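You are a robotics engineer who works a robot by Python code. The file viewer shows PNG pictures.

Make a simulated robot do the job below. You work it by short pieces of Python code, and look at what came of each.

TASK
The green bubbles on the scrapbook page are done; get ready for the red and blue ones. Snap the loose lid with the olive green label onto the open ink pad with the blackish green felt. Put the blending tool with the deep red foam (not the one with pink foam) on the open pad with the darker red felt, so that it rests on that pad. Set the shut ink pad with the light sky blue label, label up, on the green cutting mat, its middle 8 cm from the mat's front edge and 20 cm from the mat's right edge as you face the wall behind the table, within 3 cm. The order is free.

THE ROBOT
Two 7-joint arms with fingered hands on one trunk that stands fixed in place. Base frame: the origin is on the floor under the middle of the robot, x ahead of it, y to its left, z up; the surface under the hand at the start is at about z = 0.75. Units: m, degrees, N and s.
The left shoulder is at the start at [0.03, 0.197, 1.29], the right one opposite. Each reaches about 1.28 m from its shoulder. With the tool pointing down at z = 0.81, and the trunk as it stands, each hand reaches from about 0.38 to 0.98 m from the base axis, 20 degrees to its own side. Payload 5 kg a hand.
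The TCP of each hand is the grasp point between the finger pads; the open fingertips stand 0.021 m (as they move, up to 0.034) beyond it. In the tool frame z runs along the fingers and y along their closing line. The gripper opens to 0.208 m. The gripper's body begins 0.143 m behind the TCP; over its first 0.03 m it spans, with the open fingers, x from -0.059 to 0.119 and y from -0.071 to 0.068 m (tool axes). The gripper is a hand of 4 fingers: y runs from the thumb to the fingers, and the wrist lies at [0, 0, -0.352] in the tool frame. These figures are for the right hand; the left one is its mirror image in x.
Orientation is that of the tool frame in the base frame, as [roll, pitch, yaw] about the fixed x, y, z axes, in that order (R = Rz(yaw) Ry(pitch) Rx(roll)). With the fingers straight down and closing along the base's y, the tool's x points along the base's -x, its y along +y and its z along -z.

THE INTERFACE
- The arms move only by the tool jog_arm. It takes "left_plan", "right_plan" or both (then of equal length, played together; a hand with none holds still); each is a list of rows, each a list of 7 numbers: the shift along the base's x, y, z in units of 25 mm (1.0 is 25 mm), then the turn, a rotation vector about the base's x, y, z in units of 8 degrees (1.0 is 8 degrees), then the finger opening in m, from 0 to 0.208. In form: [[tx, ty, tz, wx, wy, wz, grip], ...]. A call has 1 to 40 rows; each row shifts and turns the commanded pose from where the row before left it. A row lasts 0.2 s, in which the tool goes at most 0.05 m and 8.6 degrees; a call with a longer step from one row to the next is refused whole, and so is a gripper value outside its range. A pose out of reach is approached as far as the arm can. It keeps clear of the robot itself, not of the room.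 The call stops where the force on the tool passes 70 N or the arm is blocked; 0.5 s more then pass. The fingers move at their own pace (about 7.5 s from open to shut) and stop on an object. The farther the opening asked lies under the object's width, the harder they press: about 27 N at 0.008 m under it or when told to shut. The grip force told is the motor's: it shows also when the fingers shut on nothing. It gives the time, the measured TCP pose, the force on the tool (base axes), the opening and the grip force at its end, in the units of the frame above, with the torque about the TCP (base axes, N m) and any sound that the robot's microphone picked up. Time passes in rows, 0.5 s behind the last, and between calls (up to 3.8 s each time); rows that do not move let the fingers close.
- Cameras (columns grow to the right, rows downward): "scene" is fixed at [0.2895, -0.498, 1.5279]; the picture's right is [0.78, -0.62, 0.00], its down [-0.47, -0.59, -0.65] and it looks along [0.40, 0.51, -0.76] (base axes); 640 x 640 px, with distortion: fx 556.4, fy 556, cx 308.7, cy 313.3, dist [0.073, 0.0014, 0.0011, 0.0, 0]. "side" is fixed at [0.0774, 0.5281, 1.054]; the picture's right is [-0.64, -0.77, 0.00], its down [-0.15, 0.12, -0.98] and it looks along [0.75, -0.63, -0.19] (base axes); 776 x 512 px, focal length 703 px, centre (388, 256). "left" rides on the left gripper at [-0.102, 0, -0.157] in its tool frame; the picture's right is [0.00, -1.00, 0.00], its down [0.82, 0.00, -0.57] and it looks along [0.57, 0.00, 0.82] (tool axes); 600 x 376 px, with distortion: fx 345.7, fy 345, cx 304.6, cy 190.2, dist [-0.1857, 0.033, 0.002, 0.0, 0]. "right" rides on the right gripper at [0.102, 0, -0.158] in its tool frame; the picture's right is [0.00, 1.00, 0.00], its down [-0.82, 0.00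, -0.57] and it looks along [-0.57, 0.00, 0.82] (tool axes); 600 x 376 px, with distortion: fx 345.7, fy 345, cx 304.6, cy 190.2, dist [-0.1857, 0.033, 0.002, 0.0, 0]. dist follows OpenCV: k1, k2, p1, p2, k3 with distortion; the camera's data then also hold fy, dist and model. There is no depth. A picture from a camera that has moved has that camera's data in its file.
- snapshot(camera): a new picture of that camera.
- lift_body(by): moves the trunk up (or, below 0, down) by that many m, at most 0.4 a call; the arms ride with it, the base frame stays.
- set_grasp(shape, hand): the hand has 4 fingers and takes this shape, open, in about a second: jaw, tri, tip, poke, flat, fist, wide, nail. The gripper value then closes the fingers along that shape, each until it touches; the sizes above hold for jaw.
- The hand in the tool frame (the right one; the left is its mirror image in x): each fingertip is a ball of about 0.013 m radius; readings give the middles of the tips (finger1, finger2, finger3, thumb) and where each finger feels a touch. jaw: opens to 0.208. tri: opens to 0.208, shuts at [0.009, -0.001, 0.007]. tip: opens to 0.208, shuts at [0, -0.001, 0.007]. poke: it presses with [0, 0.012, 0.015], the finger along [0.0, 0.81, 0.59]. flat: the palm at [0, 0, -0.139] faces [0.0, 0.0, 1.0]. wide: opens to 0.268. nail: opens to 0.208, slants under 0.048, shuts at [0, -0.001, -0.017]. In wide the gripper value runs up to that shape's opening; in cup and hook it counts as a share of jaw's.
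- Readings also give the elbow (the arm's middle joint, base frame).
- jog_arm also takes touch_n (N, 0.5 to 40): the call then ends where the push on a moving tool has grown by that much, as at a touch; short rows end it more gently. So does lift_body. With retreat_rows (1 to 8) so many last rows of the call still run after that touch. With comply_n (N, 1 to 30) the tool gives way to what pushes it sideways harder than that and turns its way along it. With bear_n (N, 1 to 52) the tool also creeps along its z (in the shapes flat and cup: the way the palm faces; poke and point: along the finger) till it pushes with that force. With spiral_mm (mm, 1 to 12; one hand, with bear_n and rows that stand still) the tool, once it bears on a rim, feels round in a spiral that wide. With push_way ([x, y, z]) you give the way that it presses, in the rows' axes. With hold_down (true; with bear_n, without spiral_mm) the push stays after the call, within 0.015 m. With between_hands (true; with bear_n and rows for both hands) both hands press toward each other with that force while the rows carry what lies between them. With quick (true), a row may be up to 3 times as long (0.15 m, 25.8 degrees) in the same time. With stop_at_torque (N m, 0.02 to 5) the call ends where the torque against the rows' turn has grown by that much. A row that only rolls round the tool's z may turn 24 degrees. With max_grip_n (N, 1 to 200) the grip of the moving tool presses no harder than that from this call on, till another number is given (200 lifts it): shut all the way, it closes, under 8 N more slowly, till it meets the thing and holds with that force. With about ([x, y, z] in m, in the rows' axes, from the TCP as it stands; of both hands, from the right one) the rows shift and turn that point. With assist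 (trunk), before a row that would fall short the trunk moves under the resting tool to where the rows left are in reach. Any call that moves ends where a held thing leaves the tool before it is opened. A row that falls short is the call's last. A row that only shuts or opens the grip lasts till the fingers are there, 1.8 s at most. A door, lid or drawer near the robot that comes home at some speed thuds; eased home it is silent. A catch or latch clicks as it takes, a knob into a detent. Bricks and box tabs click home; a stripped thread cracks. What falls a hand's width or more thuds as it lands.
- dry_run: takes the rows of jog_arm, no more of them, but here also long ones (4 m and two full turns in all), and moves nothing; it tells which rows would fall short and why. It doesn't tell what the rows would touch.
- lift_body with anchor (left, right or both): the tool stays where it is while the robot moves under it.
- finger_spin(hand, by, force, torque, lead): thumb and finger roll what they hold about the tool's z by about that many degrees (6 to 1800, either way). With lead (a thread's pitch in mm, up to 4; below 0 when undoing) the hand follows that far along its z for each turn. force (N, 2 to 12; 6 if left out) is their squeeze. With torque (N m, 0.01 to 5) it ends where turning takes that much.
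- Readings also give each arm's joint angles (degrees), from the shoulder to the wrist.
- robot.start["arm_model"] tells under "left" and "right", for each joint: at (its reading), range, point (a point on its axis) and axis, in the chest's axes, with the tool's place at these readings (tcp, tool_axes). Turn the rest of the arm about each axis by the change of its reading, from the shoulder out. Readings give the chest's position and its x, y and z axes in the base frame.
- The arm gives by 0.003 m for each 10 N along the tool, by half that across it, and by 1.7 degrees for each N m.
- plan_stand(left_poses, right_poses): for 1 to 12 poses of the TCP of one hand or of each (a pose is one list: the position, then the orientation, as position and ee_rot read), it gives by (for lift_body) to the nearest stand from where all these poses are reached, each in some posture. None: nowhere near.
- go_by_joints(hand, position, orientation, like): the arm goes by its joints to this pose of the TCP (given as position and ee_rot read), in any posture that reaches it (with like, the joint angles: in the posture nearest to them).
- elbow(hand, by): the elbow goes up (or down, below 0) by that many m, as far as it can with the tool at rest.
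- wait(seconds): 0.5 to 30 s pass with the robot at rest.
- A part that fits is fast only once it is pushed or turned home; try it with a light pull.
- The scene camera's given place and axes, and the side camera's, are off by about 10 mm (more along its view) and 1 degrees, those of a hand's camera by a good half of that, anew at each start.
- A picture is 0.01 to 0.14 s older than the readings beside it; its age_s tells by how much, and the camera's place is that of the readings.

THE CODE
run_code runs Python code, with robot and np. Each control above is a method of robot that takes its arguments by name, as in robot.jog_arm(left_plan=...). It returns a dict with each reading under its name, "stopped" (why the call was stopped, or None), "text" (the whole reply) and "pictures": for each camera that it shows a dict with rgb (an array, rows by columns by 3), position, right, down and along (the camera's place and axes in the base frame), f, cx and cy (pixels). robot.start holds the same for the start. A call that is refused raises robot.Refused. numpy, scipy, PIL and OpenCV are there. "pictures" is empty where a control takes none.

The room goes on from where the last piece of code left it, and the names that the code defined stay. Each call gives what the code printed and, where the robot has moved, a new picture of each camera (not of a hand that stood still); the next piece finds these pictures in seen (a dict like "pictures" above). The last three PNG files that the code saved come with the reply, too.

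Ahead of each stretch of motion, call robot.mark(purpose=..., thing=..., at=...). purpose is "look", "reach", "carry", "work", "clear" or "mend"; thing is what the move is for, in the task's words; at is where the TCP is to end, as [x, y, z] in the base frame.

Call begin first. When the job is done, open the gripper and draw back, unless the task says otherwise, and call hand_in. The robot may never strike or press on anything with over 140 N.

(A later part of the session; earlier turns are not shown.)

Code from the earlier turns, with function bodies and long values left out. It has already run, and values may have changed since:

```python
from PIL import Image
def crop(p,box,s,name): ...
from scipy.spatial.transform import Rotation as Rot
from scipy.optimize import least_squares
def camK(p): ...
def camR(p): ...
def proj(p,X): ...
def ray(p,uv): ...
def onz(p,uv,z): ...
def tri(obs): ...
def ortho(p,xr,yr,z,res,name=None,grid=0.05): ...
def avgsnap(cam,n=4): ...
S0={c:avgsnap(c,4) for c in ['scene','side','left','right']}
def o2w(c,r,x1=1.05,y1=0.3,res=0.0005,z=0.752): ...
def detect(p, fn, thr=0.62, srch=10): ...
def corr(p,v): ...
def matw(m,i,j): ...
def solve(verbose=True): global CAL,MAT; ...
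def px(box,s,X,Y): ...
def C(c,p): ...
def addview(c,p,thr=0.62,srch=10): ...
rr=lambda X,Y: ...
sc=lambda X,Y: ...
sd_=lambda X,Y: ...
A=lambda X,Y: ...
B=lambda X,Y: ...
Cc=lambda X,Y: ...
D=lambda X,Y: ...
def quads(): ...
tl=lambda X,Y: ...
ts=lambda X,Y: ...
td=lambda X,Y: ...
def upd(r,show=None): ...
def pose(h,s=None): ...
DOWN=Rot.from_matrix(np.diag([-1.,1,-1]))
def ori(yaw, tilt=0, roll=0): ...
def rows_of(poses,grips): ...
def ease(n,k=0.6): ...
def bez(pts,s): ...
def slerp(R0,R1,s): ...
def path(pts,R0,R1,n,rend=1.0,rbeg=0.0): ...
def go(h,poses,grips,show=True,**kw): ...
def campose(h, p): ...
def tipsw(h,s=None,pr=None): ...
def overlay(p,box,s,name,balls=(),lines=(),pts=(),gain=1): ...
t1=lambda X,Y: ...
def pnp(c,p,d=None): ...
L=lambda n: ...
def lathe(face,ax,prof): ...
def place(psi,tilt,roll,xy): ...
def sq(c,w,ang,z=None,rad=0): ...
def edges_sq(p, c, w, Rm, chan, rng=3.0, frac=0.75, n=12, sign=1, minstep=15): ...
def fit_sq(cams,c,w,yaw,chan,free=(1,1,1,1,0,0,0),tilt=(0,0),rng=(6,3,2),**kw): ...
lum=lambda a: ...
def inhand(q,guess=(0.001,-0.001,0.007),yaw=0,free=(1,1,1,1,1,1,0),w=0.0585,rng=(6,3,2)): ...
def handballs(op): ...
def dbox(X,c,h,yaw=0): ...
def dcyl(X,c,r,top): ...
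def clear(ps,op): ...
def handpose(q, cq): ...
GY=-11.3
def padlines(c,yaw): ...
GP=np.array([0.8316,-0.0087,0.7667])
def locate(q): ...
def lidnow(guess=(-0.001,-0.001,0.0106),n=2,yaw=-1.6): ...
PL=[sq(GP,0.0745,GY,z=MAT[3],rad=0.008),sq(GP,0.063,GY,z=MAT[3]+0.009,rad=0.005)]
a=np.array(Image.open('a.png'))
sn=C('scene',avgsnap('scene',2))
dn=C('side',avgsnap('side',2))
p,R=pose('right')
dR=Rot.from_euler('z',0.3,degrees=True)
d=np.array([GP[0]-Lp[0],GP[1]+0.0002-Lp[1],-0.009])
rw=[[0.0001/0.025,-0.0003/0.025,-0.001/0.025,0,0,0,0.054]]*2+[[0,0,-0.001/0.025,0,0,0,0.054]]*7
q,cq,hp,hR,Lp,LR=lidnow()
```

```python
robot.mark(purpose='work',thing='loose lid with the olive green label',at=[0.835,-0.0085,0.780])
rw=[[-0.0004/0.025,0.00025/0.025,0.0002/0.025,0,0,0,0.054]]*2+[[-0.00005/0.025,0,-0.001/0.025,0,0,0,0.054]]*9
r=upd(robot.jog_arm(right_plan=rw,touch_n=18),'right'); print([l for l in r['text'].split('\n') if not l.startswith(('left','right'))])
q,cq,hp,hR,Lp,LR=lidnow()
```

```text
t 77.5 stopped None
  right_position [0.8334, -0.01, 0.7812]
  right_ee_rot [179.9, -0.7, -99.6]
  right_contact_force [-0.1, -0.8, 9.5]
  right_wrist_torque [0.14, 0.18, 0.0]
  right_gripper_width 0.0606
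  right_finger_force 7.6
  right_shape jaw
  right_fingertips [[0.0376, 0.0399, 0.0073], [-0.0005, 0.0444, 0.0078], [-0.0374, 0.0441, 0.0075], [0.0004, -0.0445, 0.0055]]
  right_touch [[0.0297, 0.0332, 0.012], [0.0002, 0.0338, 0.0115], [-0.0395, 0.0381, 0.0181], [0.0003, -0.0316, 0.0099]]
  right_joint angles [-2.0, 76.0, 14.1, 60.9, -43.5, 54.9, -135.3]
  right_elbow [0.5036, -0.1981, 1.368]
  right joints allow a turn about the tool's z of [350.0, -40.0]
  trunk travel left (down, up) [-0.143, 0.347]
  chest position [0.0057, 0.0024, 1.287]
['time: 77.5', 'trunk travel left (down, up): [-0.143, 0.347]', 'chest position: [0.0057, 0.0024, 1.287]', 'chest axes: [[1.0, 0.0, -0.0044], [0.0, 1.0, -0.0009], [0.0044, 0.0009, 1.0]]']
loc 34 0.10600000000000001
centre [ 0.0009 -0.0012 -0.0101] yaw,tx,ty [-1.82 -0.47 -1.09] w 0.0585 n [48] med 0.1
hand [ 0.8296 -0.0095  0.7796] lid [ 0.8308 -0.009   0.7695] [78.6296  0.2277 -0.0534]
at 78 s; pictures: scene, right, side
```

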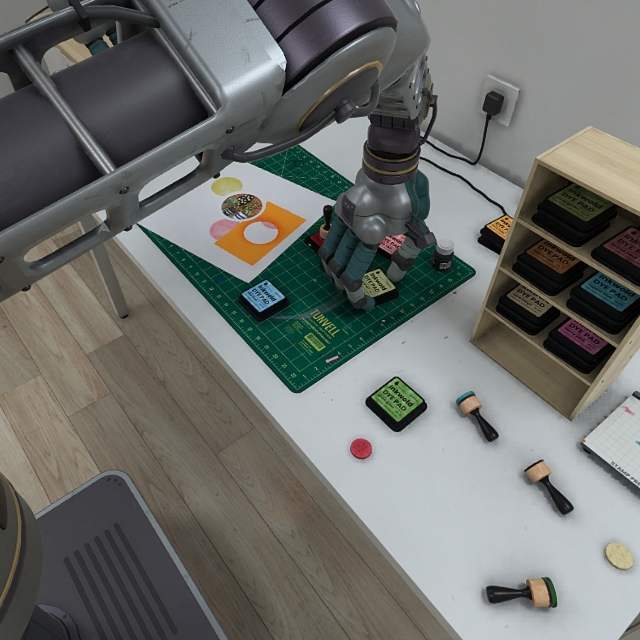

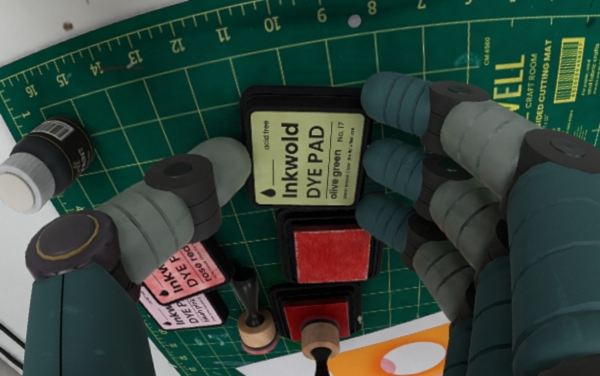

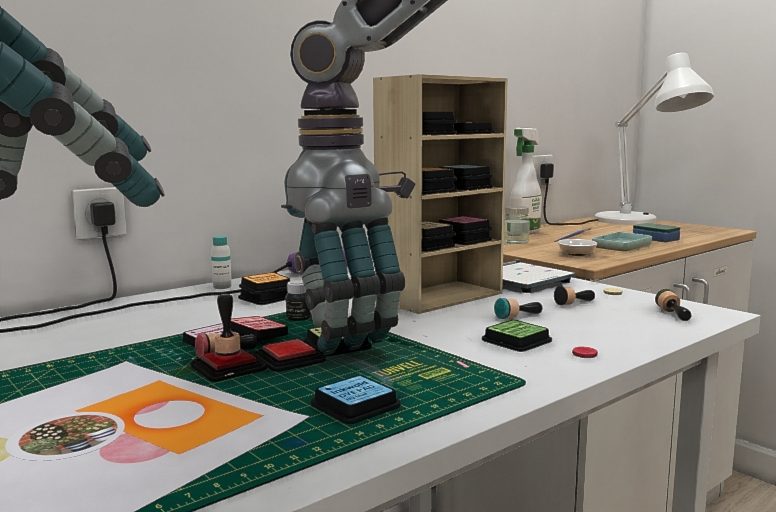

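```python
rw=[[0,0,dz/25,0,0,0,g] for dz,g in [(2.5,0.066),(1.5,0.072),(1.5,0.074),(3,0.074),(5,0.074),(5,0.074),(4,0.074),(2,0.07),(0.5,0.06)]]+[[0,0,0,0,0,0,0.014]]
r=upd(robot.jog_arm(right_plan=rw),'right'); print([l for l in r['text'].split('\n') if not l.startswith(('left','right'))])
def lidworld():
    q=avgsnap('right',2); cq=locate(q); hp,hR=handpose(q,cq)
    x=fit_sq([cq],[0.831,-0.009,0.7695],0.0585,78.7,lambda a:a[...,1]-a[...,2]*0.6,free=(1,1,1,1,1,1,0),rng=(4,2,1.5))
    print('hand',hp,hR.as_euler('xyz',degrees=True),'lid in tool',hR.inv().apply(x[:3]-hp)); return q,cq,hp,hR,x
q,cq,hp,hR,x=lidworld()
```

```text
t 82.0 stopped None
  right_position [0.8323, -0.0102, 0.8016]
  right_ee_rot [179.8, -0.8, -99.6]
  right_contact_force [-0.4, 0.3, 0.2]
  right_wrist_torque [0.01, 0.02, 0.02]
  right_gripper_width 0.0137
  right_finger_force 0.0
  right_shape jaw
  right_fingertips [[0.0369, 0.0202, 0.0085], [0.0001, 0.0188, 0.0081], [-0.0372, 0.0191, 0.0075], [0.0, -0.0215, 0.0046]]
  right_joint angles [-2.4, 74.2, 14.3, 62.2, -43.2, 55.6, -134.9]
  right_elbow [0.5001, -0.1991, 1.3849]
  right joints allow a turn about the tool's z of [350.0, -40.0]
  trunk travel left (down, up) [-0.143, 0.347]
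  chest position [0.0065, 0.0013, 1.2887]
  heard snap
['time: 82.0', 'trunk travel left (down, up): [-0.143, 0.347]', 'chest position: [0.0065, 0.0013, 1.2887]', 'chest axes: [[1.0, 0.0, -0.0049], [0.0, 1.0, -0.0009], [0.0049, 0.0009, 1.0]]', 'heard: snap']
loc 34 0.098
centre [ 0.8305 -0.0087  0.7694] yaw,tx,ty [78.68  0.4   0.48] w 0.0585 n [24] med 0.1
hand [ 0.8291 -0.0093  0.7987] [179.6648  -0.9651 -99.5594] lid in tool [-0.0013 -0.0014  0.0293]
at 82 s; pictures: scene, right, side
```

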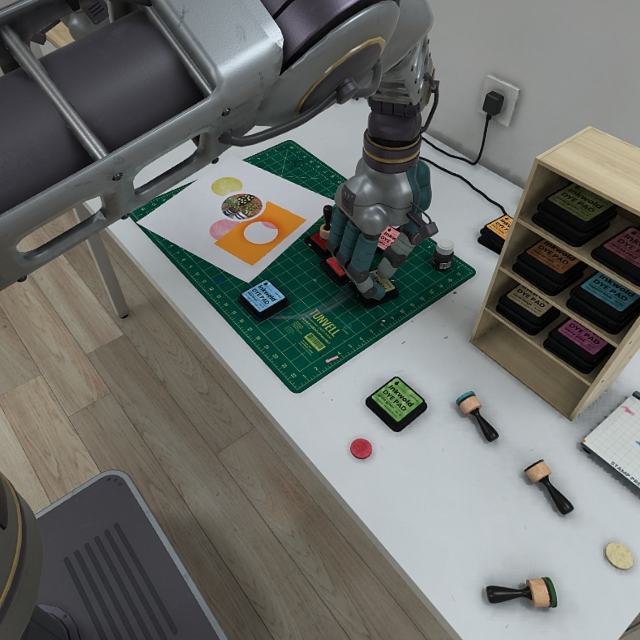

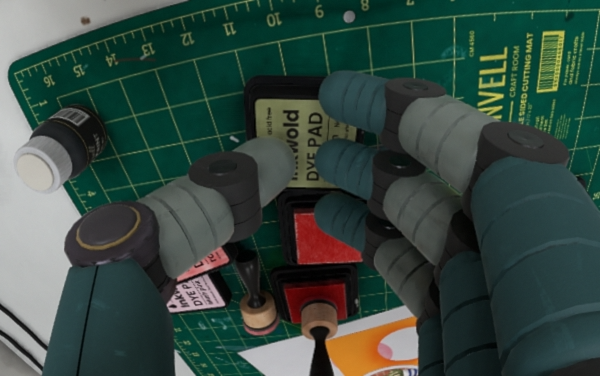

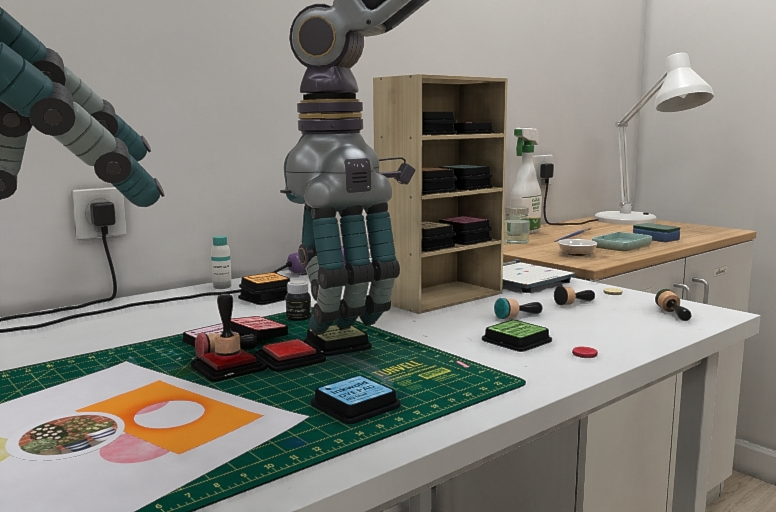

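```python
robot.mark(purpose='work',thing='loose lid with the olive green label',at=[0.833,-0.009,0.794])
p,R=pose('right'); dR=ori(80.3)*R.inv(); w=(dR.as_rotvec(degrees=True)/8/2).tolist(); print(w)
rw=[[0.0002/0.025,0.0005/0.025,-0.002/0.025,*w,0.014]]*2+[[0,0,-0.0015/0.025,0,0,0,0.014]]*10
r=upd(robot.jog_arm(right_plan=rw,touch_n=18),'right')
q,cq,hp,hR,x=lidworld()
```

```text
[0.04719713214957929, -0.020704376792707584, -0.0061626256520949906]
t 84.7 stopped stopped in row 11 (right hand): the force on the tool changed by as much as was asked; the commanded pose now lies on the row's line, as far along as the tool got
  right_position [0.8339, -0.0079, 0.7963]
  right_ee_rot [-179.5, -0.2, -99.6]
  right_contact_force [0.2, -0.6, 2.6]
  right_wrist_torque [-0.04, -0.11, -0.05]
  right_gripper_width 0.0141
  right_finger_force 0.1
  right_shape jaw
  right_fingertips [[0.037, 0.0203, 0.0093], [0.0001, 0.0188, 0.0081], [-0.0372, 0.0191, 0.0075], [0.001, -0.0235, 0.0055]]
  right_touch [None, None, None, [-0.0048, -0.0254, 0.0237]]
  right_joint angles [-2.0, 74.3, 14.3, 62.7, -43.4, 54.2, -134.8]
  right_elbow [0.5004, -0.2025, 1.3853]
  right joints allow a turn about the tool's z of [350.0, -40.0]
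  trunk travel left (down, up) [-0.143, 0.347]
  chest position [0.0062, 0.0012, 1.2887]
  stopped in row 11 (right hand) the force on the tool changed by as much as was asked; the commanded pose now lies on the row's line, as far along as the tool got
loc 33 0.11399999999999999
centre [ 0.8311 -0.0085  0.7696] yaw,tx,ty [78.45  0.08 -0.05] w 0.0585 n [21] med 0.06
hand [ 0.8309 -0.0081  0.7935] [-179.8964   -0.2267  -99.5878] lid in tool [ 0.0003 -0.0003  0.0239]
at 85 s; pictures: scene, right, side
```

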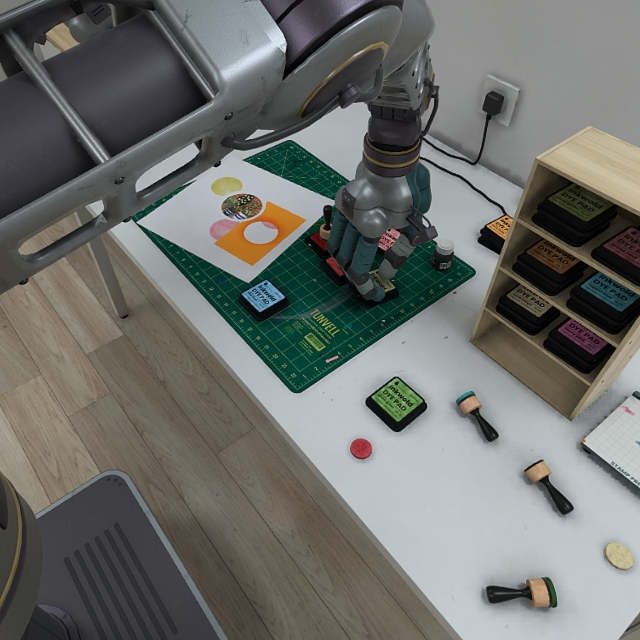

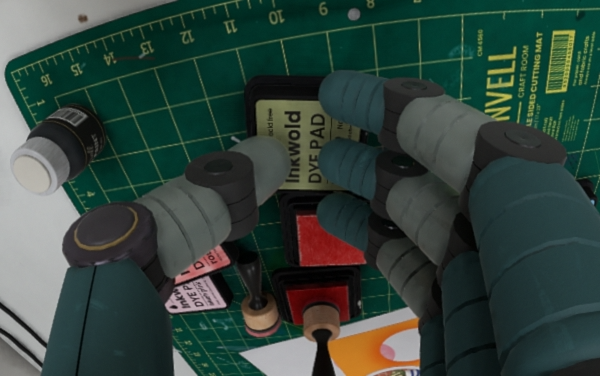

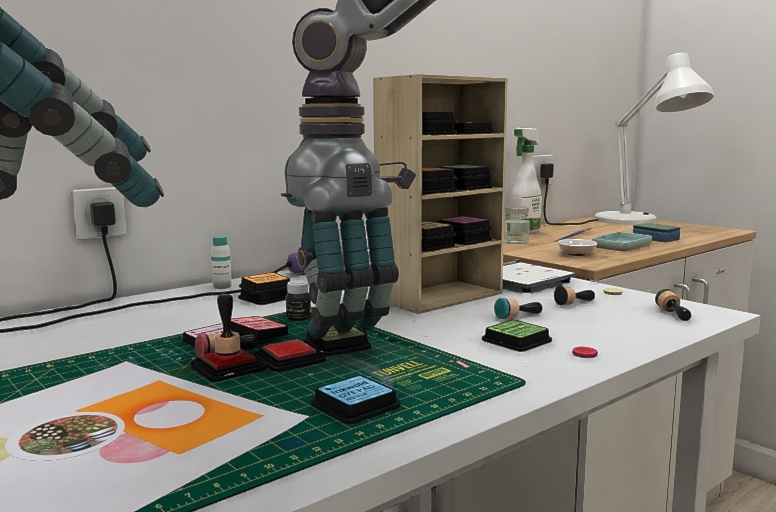

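```python
robot.mark(purpose='work',thing='loose lid with the olive green label',at=[0.833,-0.010,0.787])
rw=[[0,0,0.1,0,0,0,0.014],[-0.02,-0.03,0.08,0,0,0,0.076],[-0.02,-0.03,0,0,0,0,0.076],[0,0,0,0,0,0,0.076],[0,0,0,0,0,0,0.076]]
r=upd(robot.jog_arm(right_plan=rw),'right')
q,cq,hp,hR,x=lidworld()
B0={c:avgsnap(c,2) for c in('side','scene')}
p,R=pose('right'); tgt=x[:3]-hR.apply([-0.0012,-0.0012,0.0104]); d=tgt-hp; print(d)
if r['right_gripper_width']>0.073 and np.hypot(*d[:2])<0.004:
    r=go('right',path([p,p+d*[1,1,0.3],p+d],R,R,8),0.076,touch_n=2.5)
    xh=inhand(avgsnap('right',1),guess=(-0.001,-0.001,0.0106),yaw=-1.6)
```

```text
t 85.9 stopped None
  right_position [0.8325, -0.0097, 0.7983]
  right_ee_rot [-179.8, -0.1, -99.6]
  right_contact_force [-1.5, -0.2, 0.7]
  right_mean force [0.03, -0.14, -0.05]
  right_wrist_torque [0.01, -0.02, -0.02]
  right_gripper_width 0.0748
  right_finger_force 0.0
  right_shape jaw
  right_fingertips [[0.0365, 0.0495, 0.0073], [0.0001, 0.0511, 0.0082], [-0.037, 0.0507, 0.0086], [0.0003, -0.0525, 0.0057]]
  right_joint angles [-1.9, 73.7, 14.3, 63.4, -43.3, 54.3, -134.8]
  right_elbow [0.5026, -0.2045, 1.3889]
  right joints allow a turn about the tool's z of [350.0, -40.0]
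  trunk travel left (down, up) [-0.143, 0.347]
  chest position [0.0065, 0.0013, 1.2887]
loc 40 0.1
centre [ 0.831  -0.0085  0.7695] yaw,tx,ty [78.65  0.26 -0.14] w 0.0585 n [48] med 0.1
hand [ 0.8283 -0.01    0.797 ] [179.99   -0.263 -99.571] lid in tool [-0.0021 -0.0024  0.0276]
[ 0.0013  0.0006 -0.0172]
t 87.9 stopped None
  right_position [0.8331, -0.0091, 0.7813]
  right_ee_rot [-179.8, -0.1, -99.6]
  right_contact_force [-0.7, -0.4, 0.1]
  right_wrist_torque [-0.02, -0.01, 0.0]
  right_gripper_width 0.0753
  right_finger_force 0.1
  right_shape jaw
  right_fingertips [[0.0365, 0.0495, 0.0073], [0.0001, 0.0511, 0.0082], [-0.037, 0.0507, 0.0086], [0.0003, -0.0525, 0.0057]]
  right_joint angles [-1.8, 75.5, 14.1, 62.0, -43.5, 53.8, -135.0]
  right_elbow [0.5023, -0.2007, 1.3758]
  right joints allow a turn about the tool's z of [350.0, -40.0]
  trunk travel left (down, up) [-0.143, 0.347]
  chest position [0.0064, 0.0013, 1.2887]
centre [ 0.0006 -0.0009 -0.0099] yaw,tx,ty [-1.72  0.05 -0.48] w 0.0585 n [48] med 0.13
at 88 s; pictures: scene, right, side
```

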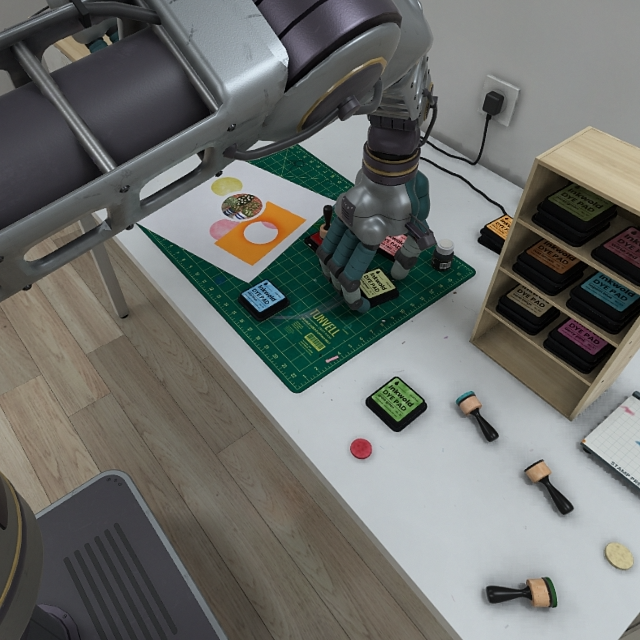

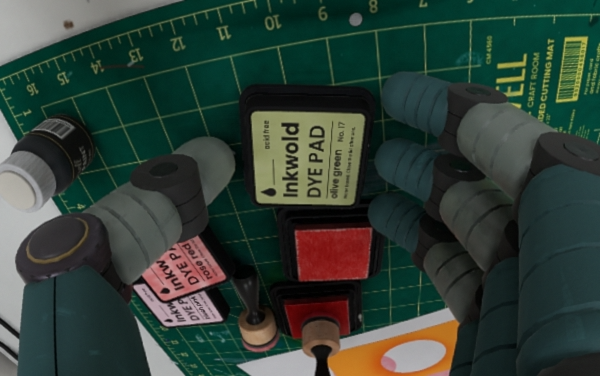

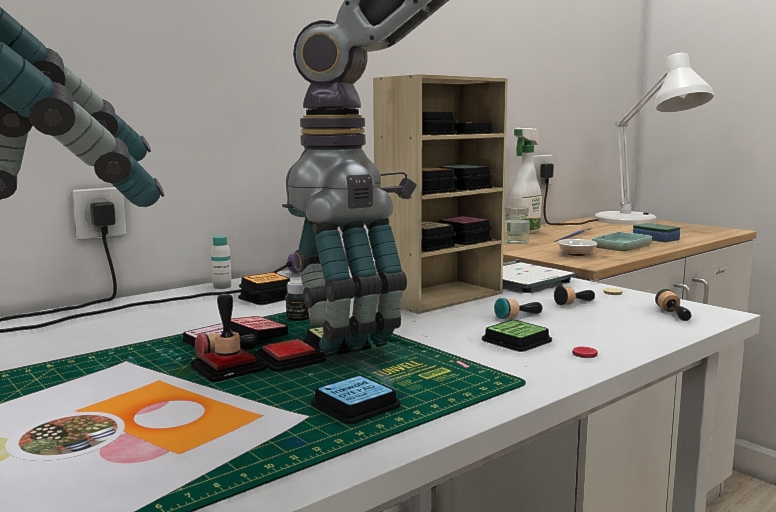

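```python
r=upd(robot.jog_arm(right_plan=[[0,0,0,0,0,0,0.054]]*2,max_grip_n=8),'right')
B1={c:avgsnap(c,2) for c in('side','right')}
r=upd(robot.jog_arm(right_plan=[[0,0,d/25,0,0,0,0.054] for d in (0.8,1.2,1.5,1.5)]),'right')
B2={c:avgsnap(c,2) for c in('side','right')}
q,cq,hp,hR,Lp,LR=lidnow()
o=[]
for Bx in(B1,B2): overlay(Bx['right'],(225,70,385,135),7,'a.png',gain=2.2); o.append(np.array(Image.open('a.png')))
Image.fromarray(np.vstack(o)).save('a.png'); o=[]
for Bx in(B1,B2): overlay(Bx['side'],(290,315,390,365),10,'b.png',gain=2); o.append(np.array(Image.open('b.png')))
Image.fromarray(np.vstack(o)).save('b.png')
```

```text
t 89.3 stopped None
  right_position [0.8332, -0.0092, 0.7813]
  right_ee_rot [-179.8, -0.1, -99.6]
  right_contact_force [-0.1, 0.5, 0.3]
  right_mean force [0.03, -0.13, -0.01]
  right_wrist_torque [-0.01, 0.0, -0.01]
  right_gripper_width 0.061
  right_finger_force 8.0
  right_shape jaw
  right_fingertips [[0.0372, 0.0413, 0.0077], [-0.0004, 0.0448, 0.0081], [-0.0377, 0.0434, 0.0081], [0.0, -0.0441, 0.0052]]
  right_touch [[0.0304, 0.0333, 0.0119], [-0.0002, 0.0339, 0.0112], [-0.033, 0.0321, 0.0125], [0.0004, -0.0327, 0.0094]]
  right_joint angles [-1.8, 75.5, 14.0, 62.0, -43.5, 53.8, -135.0]
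  right_elbow [0.5023, -0.2007, 1.3758]
  right joints allow a turn about the tool's z of [350.0, -40.0]
  trunk travel left (down, up) [-0.143, 0.347]
  chest position [0.0065, 0.0013, 1.2887]
t 90.6 stopped None
  right_position [0.8333, -0.011, 0.7879]
  right_ee_rot [-179.8, -0.1, -99.6]
  right_contact_force [-0.3, 0.1, -0.1]
  right_wrist_torque [0.02, -0.04, -0.01]
  right_gripper_width 0.0603
  right_finger_force 8.2
  right_shape jaw
  right_fingertips [[0.0372, 0.0413, 0.0077], [-0.0004, 0.0448, 0.0081], [-0.0377, 0.0434, 0.0081], [0.0003, -0.0453, 0.0051]]
  right_touch [[0.0309, 0.0332, 0.0123], [0.0002, 0.0345, 0.0119], [-0.0333, 0.0335, 0.0118], [-0.0013, -0.032, 0.0101]]
  right_joint angles [-1.8, 74.9, 14.1, 62.5, -43.5, 53.8, -135.0]
  right_elbow [0.5012, -0.2037, 1.3791]
  right joints allow a turn about the tool's z of [350.0, -40.0]
  trunk travel left (down, up) [-0.143, 0.347]
  chest position [0.0065, 0.0012, 1.2887]
loc 35 0.124
centre [ 0.0007 -0.0014 -0.0103] yaw,tx,ty [-2.36  0.15 -0.78] w 0.0585 n [48] med 0.1
hand [ 0.8297 -0.0099  0.7848] lid [ 0.8312 -0.0095  0.7745] [78.0767  0.5259  0.0682]
at 91 s; pictures: scene, right, side, a.png, b.png
```

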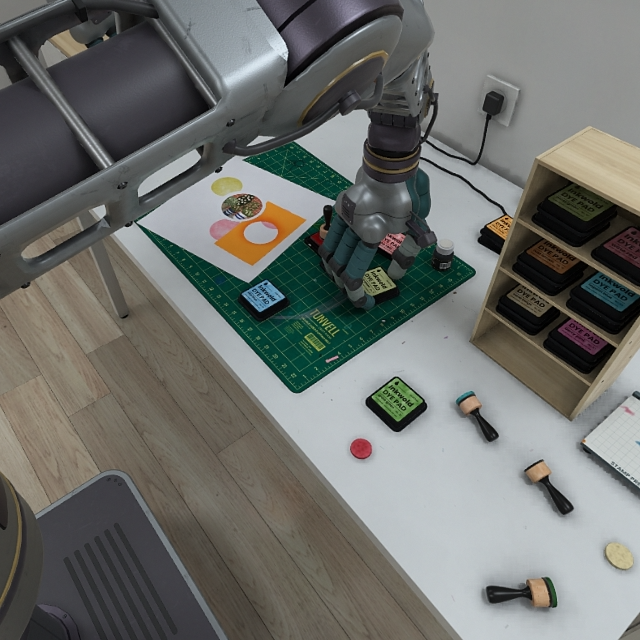

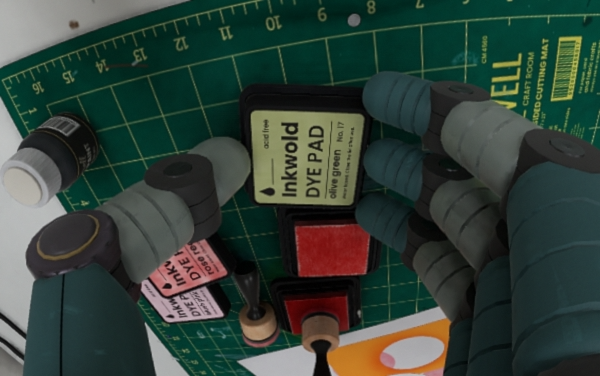

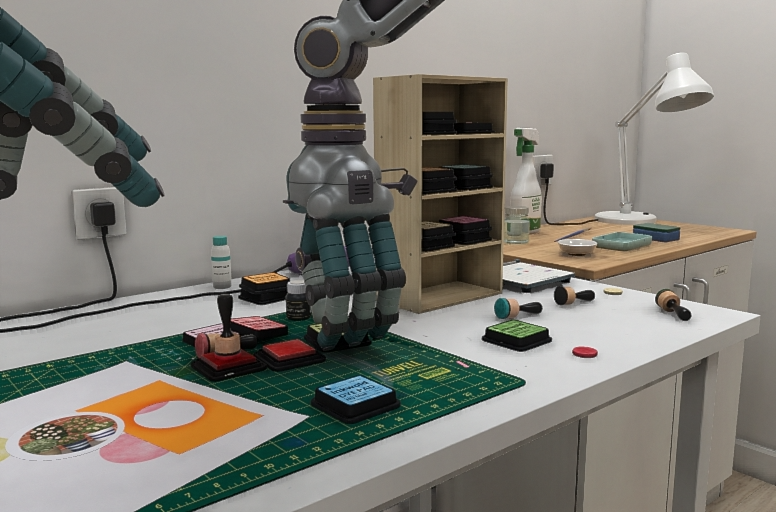

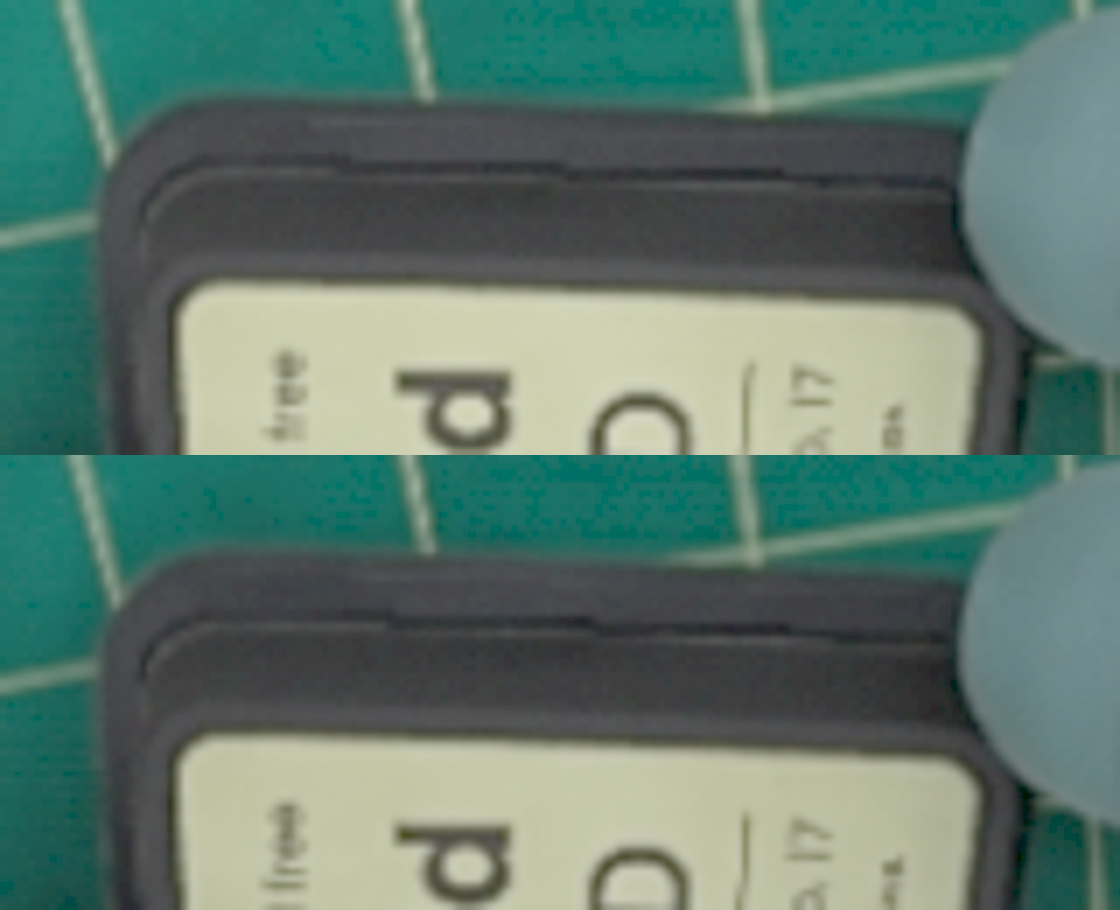

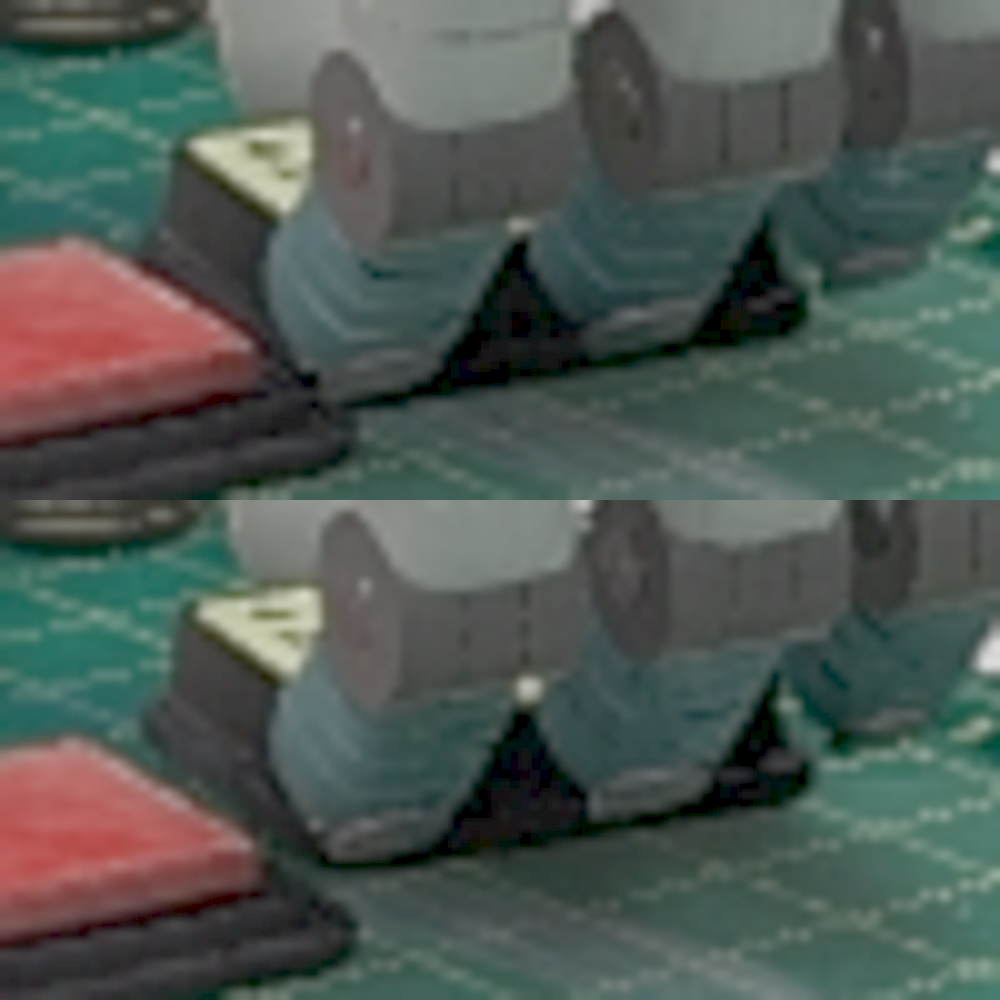

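```python
robot.mark(purpose='carry',thing='ink pad with the blackish green felt, now shut',at=[0.833,-0.010,0.781])
r=upd(robot.jog_arm(right_plan=[[0,0,-d/25,0,0,0,0.054] for d in (1.5,1.5,1.2,0.8,0.6)],touch_n=2.5),'right')
q,cq,hp,hR,Lp,LR=lidnow()
if Lp[2]<0.7705:
    pe=np.array([0.70,-0.16,0.98])
    robot.mark(purpose='clear',thing='loose lid with the olive green label, now snapped on',at=pe.tolist())
    p,R=pose('right'); p1=p+[0,0,0.03]
    ps=[(p+[0,0,z],R) for z in (0,0,0.002,0.007,0.016)]+[(bez([p1,p1+[0,0,0.09],pe],s),slerp(R,ori(50),s)) for s in ease(12,0.3)]
    print(clear(ps[5:],0.08))
    r=go('right',ps,[0.074,0.078]+[0.08]*(len(ps)-3))
```

```text
t 91.7 stopped None
  right_position [0.8341, -0.0089, 0.7826]
  right_ee_rot [-179.8, -0.1, -99.6]
  right_contact_force [-1.6, 0.3, 0.7]
  right_wrist_torque [-0.02, -0.06, 0.01]
  right_gripper_width 0.0607
  right_finger_force 7.9
  right_shape jaw
  right_fingertips [[0.0372, 0.0413, 0.0077], [-0.0004, 0.0448, 0.0081], [-0.0377, 0.0434, 0.0081], [0.0003, -0.0453, 0.0051]]
  right_touch [[0.03, 0.0332, 0.012], [0.0002, 0.034, 0.0111], [-0.034, 0.033, 0.0128], [-0.0009, -0.0317, 0.0108]]
  right_joint angles [-1.8, 75.5, 14.0, 62.0, -43.5, 53.8, -135.0]
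  right_elbow [0.5031, -0.2016, 1.3751]
  right joints allow a turn about the tool's z of [350.0, -40.0]
  trunk travel left (down, up) [-0.143, 0.347]
  chest position [0.0065, 0.0013, 1.2887]
loc 33 0.098
centre [ 0.0007 -0.0014 -0.0102] yaw,tx,ty [-2.22  0.01 -0.52] w 0.0585 n [48] med 0.1
hand [ 0.8301 -0.009   0.7799] lid [ 0.8316 -0.0086  0.7697] [78.2154  0.235   0.0168]
{'shelf': 0.0472, 'bottle': 0.0537, 'tool': 0.0908, 'greenflange': 0.0353, 'greenfelt': 0.0305, 'lred': 0.0261, 'blue': 0.0887}
t 97.1 stopped None
  right_position [0.7, -0.1588, 0.9782]
  right_ee_rot [-179.7, 0.3, -130.1]
  right_contact_force [-0.3, -1.1, 0.4]
  right_wrist_torque [-0.04, 0.03, 0.0]
  right_gripper_width 0.0798
  right_finger_force 0.0
  right_shape jaw
  right_fingertips [[0.0367, 0.0517, 0.0073], [-0.0005, 0.0534, 0.0075], [-0.0375, 0.0518, 0.0081], [-0.0001, -0.0544, 0.0046]]
  right_joint angles [2.9, 40.8, 9.9, 98.9, -36.7, 48.2, -108.7]
  right_elbow [0.3731, -0.3225, 1.6016]
  right joints allow a turn about the tool's z of [340.0, -80.0]
  trunk travel left (down, up) [-0.143, 0.347]
  chest position [0.0053, 0.0003, 1.2894]
at 97 s; pictures: scene, right, side
```

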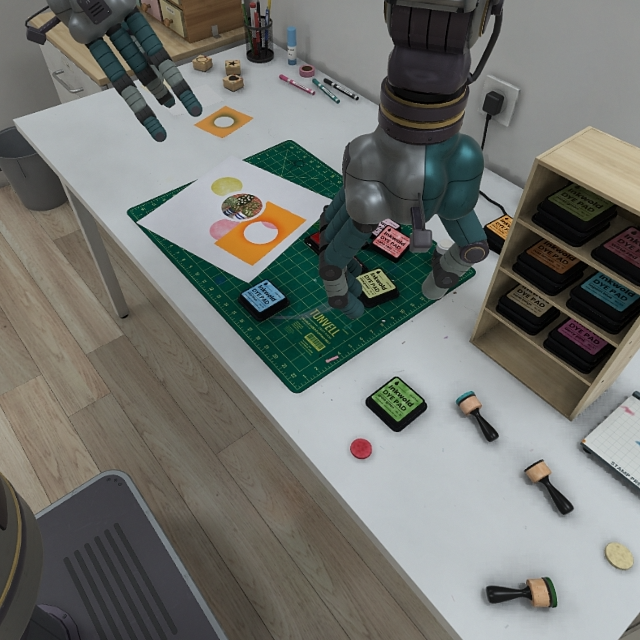

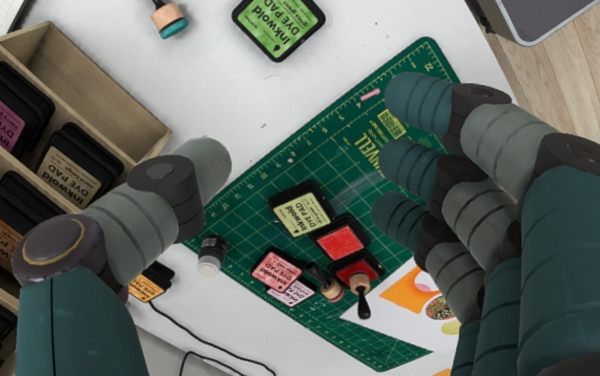

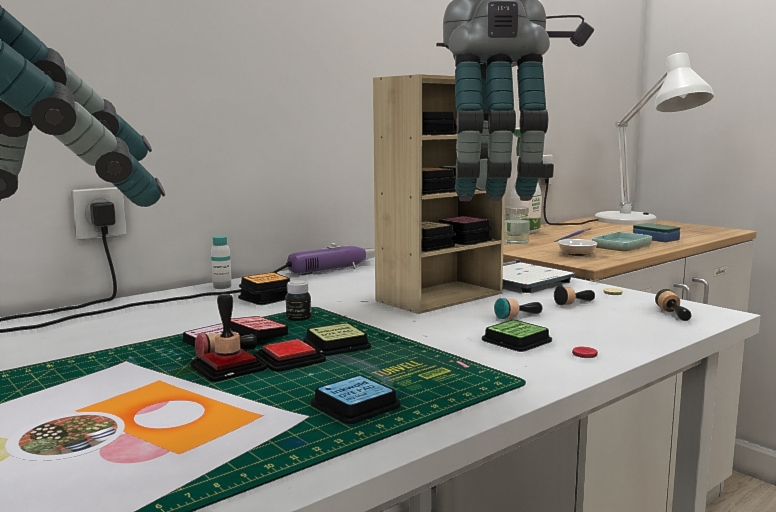

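```python
F={c:avgsnap(c,3) for c in('scene','side')}
x=fit_sq([C('scene',F['scene']),C('side',F['side'])],[0.652,0.096,0.769],0.0585,0.5,lum,free=(1,1,1,1,1,1,0),rng=(2,1.5))
print('from front',x[0]-0.5725,'from right',x[1]+0.1018)
crop(F['side'],(160,270,430,430),4.4,'a.png')
d=np.abs(F['scene']['rgb'].astype(int)-S0['scene']['rgb']).max(2); d2=np.abs(F['side']['rgb'].astype(int)-S0['side']['rgb']).max(2)
Image.fromarray(np.clip(np.hstack([d,np.pad(d2,((0,128),(0,0)))])*3,0,255).astype(np.uint8)).save('b.png')
```

```text
centre [0.6514 0.0956 0.7694] yaw,tx,ty [ 0.43 -0.15 -0.1 ] w 0.0585 n [48, 48] med 0.08
from front 0.07893759031684566 from right 0.19744424459002008
at 97 s; pictures: a.png, b.png
```

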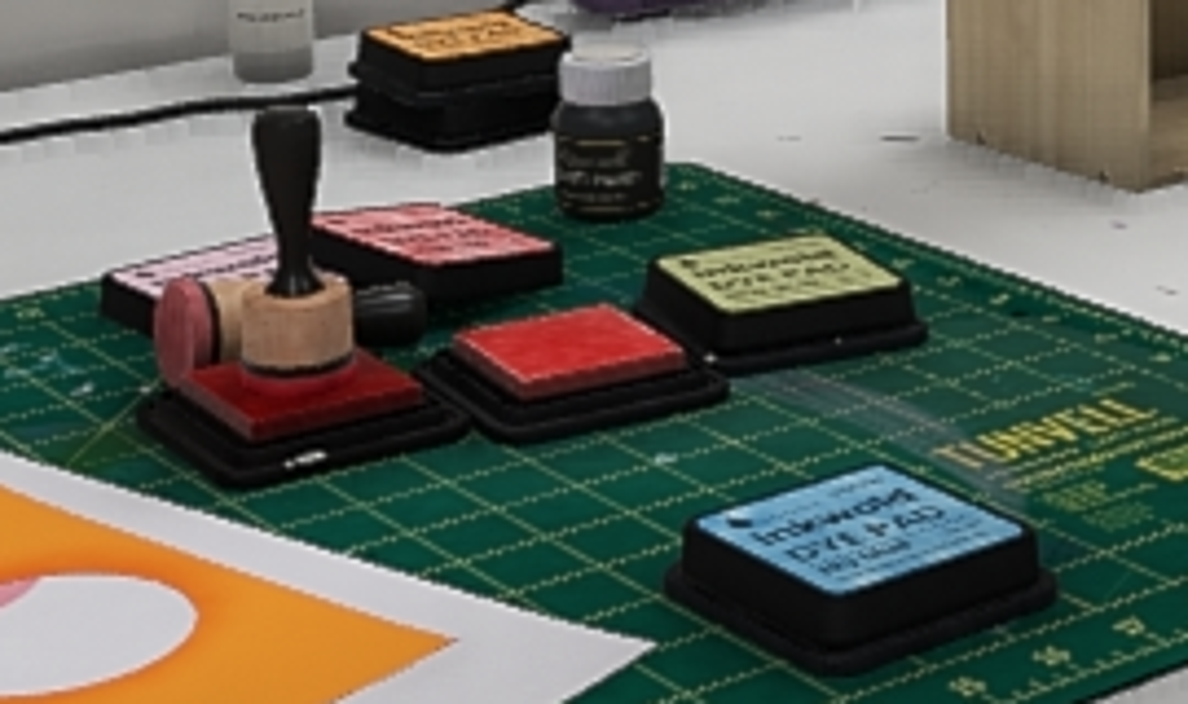

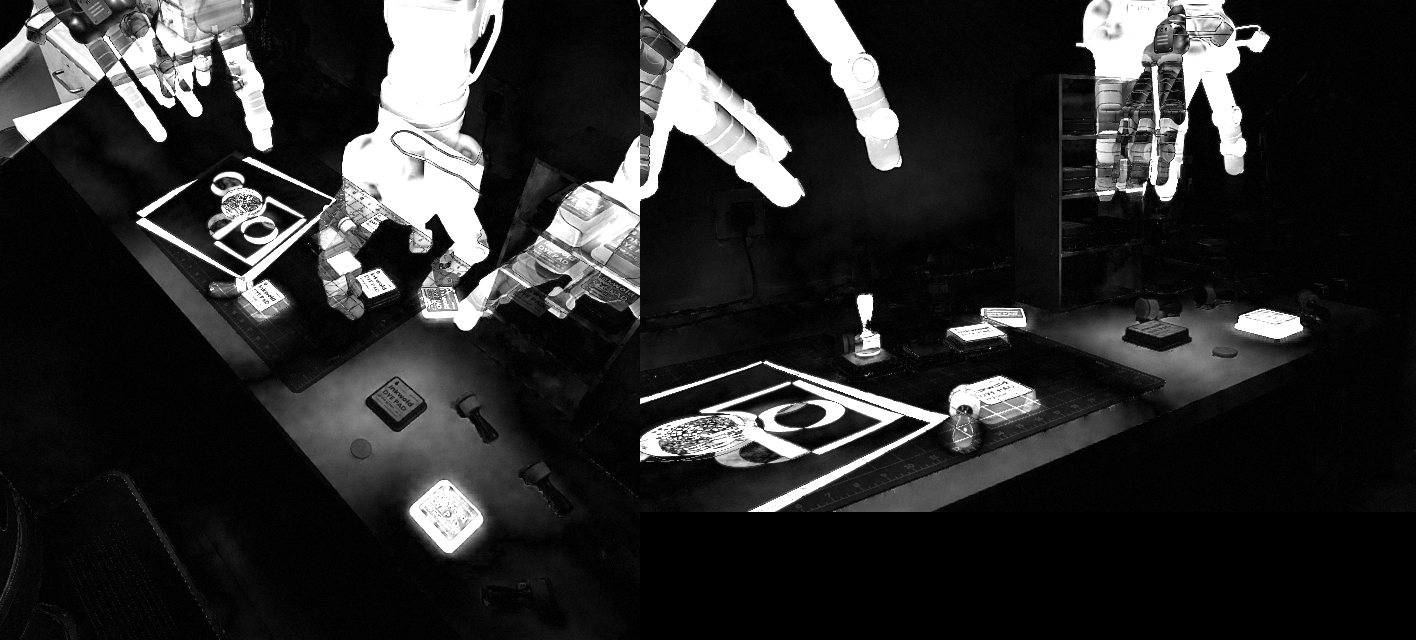

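Request:
hand_in()

```text
Handed in.
```

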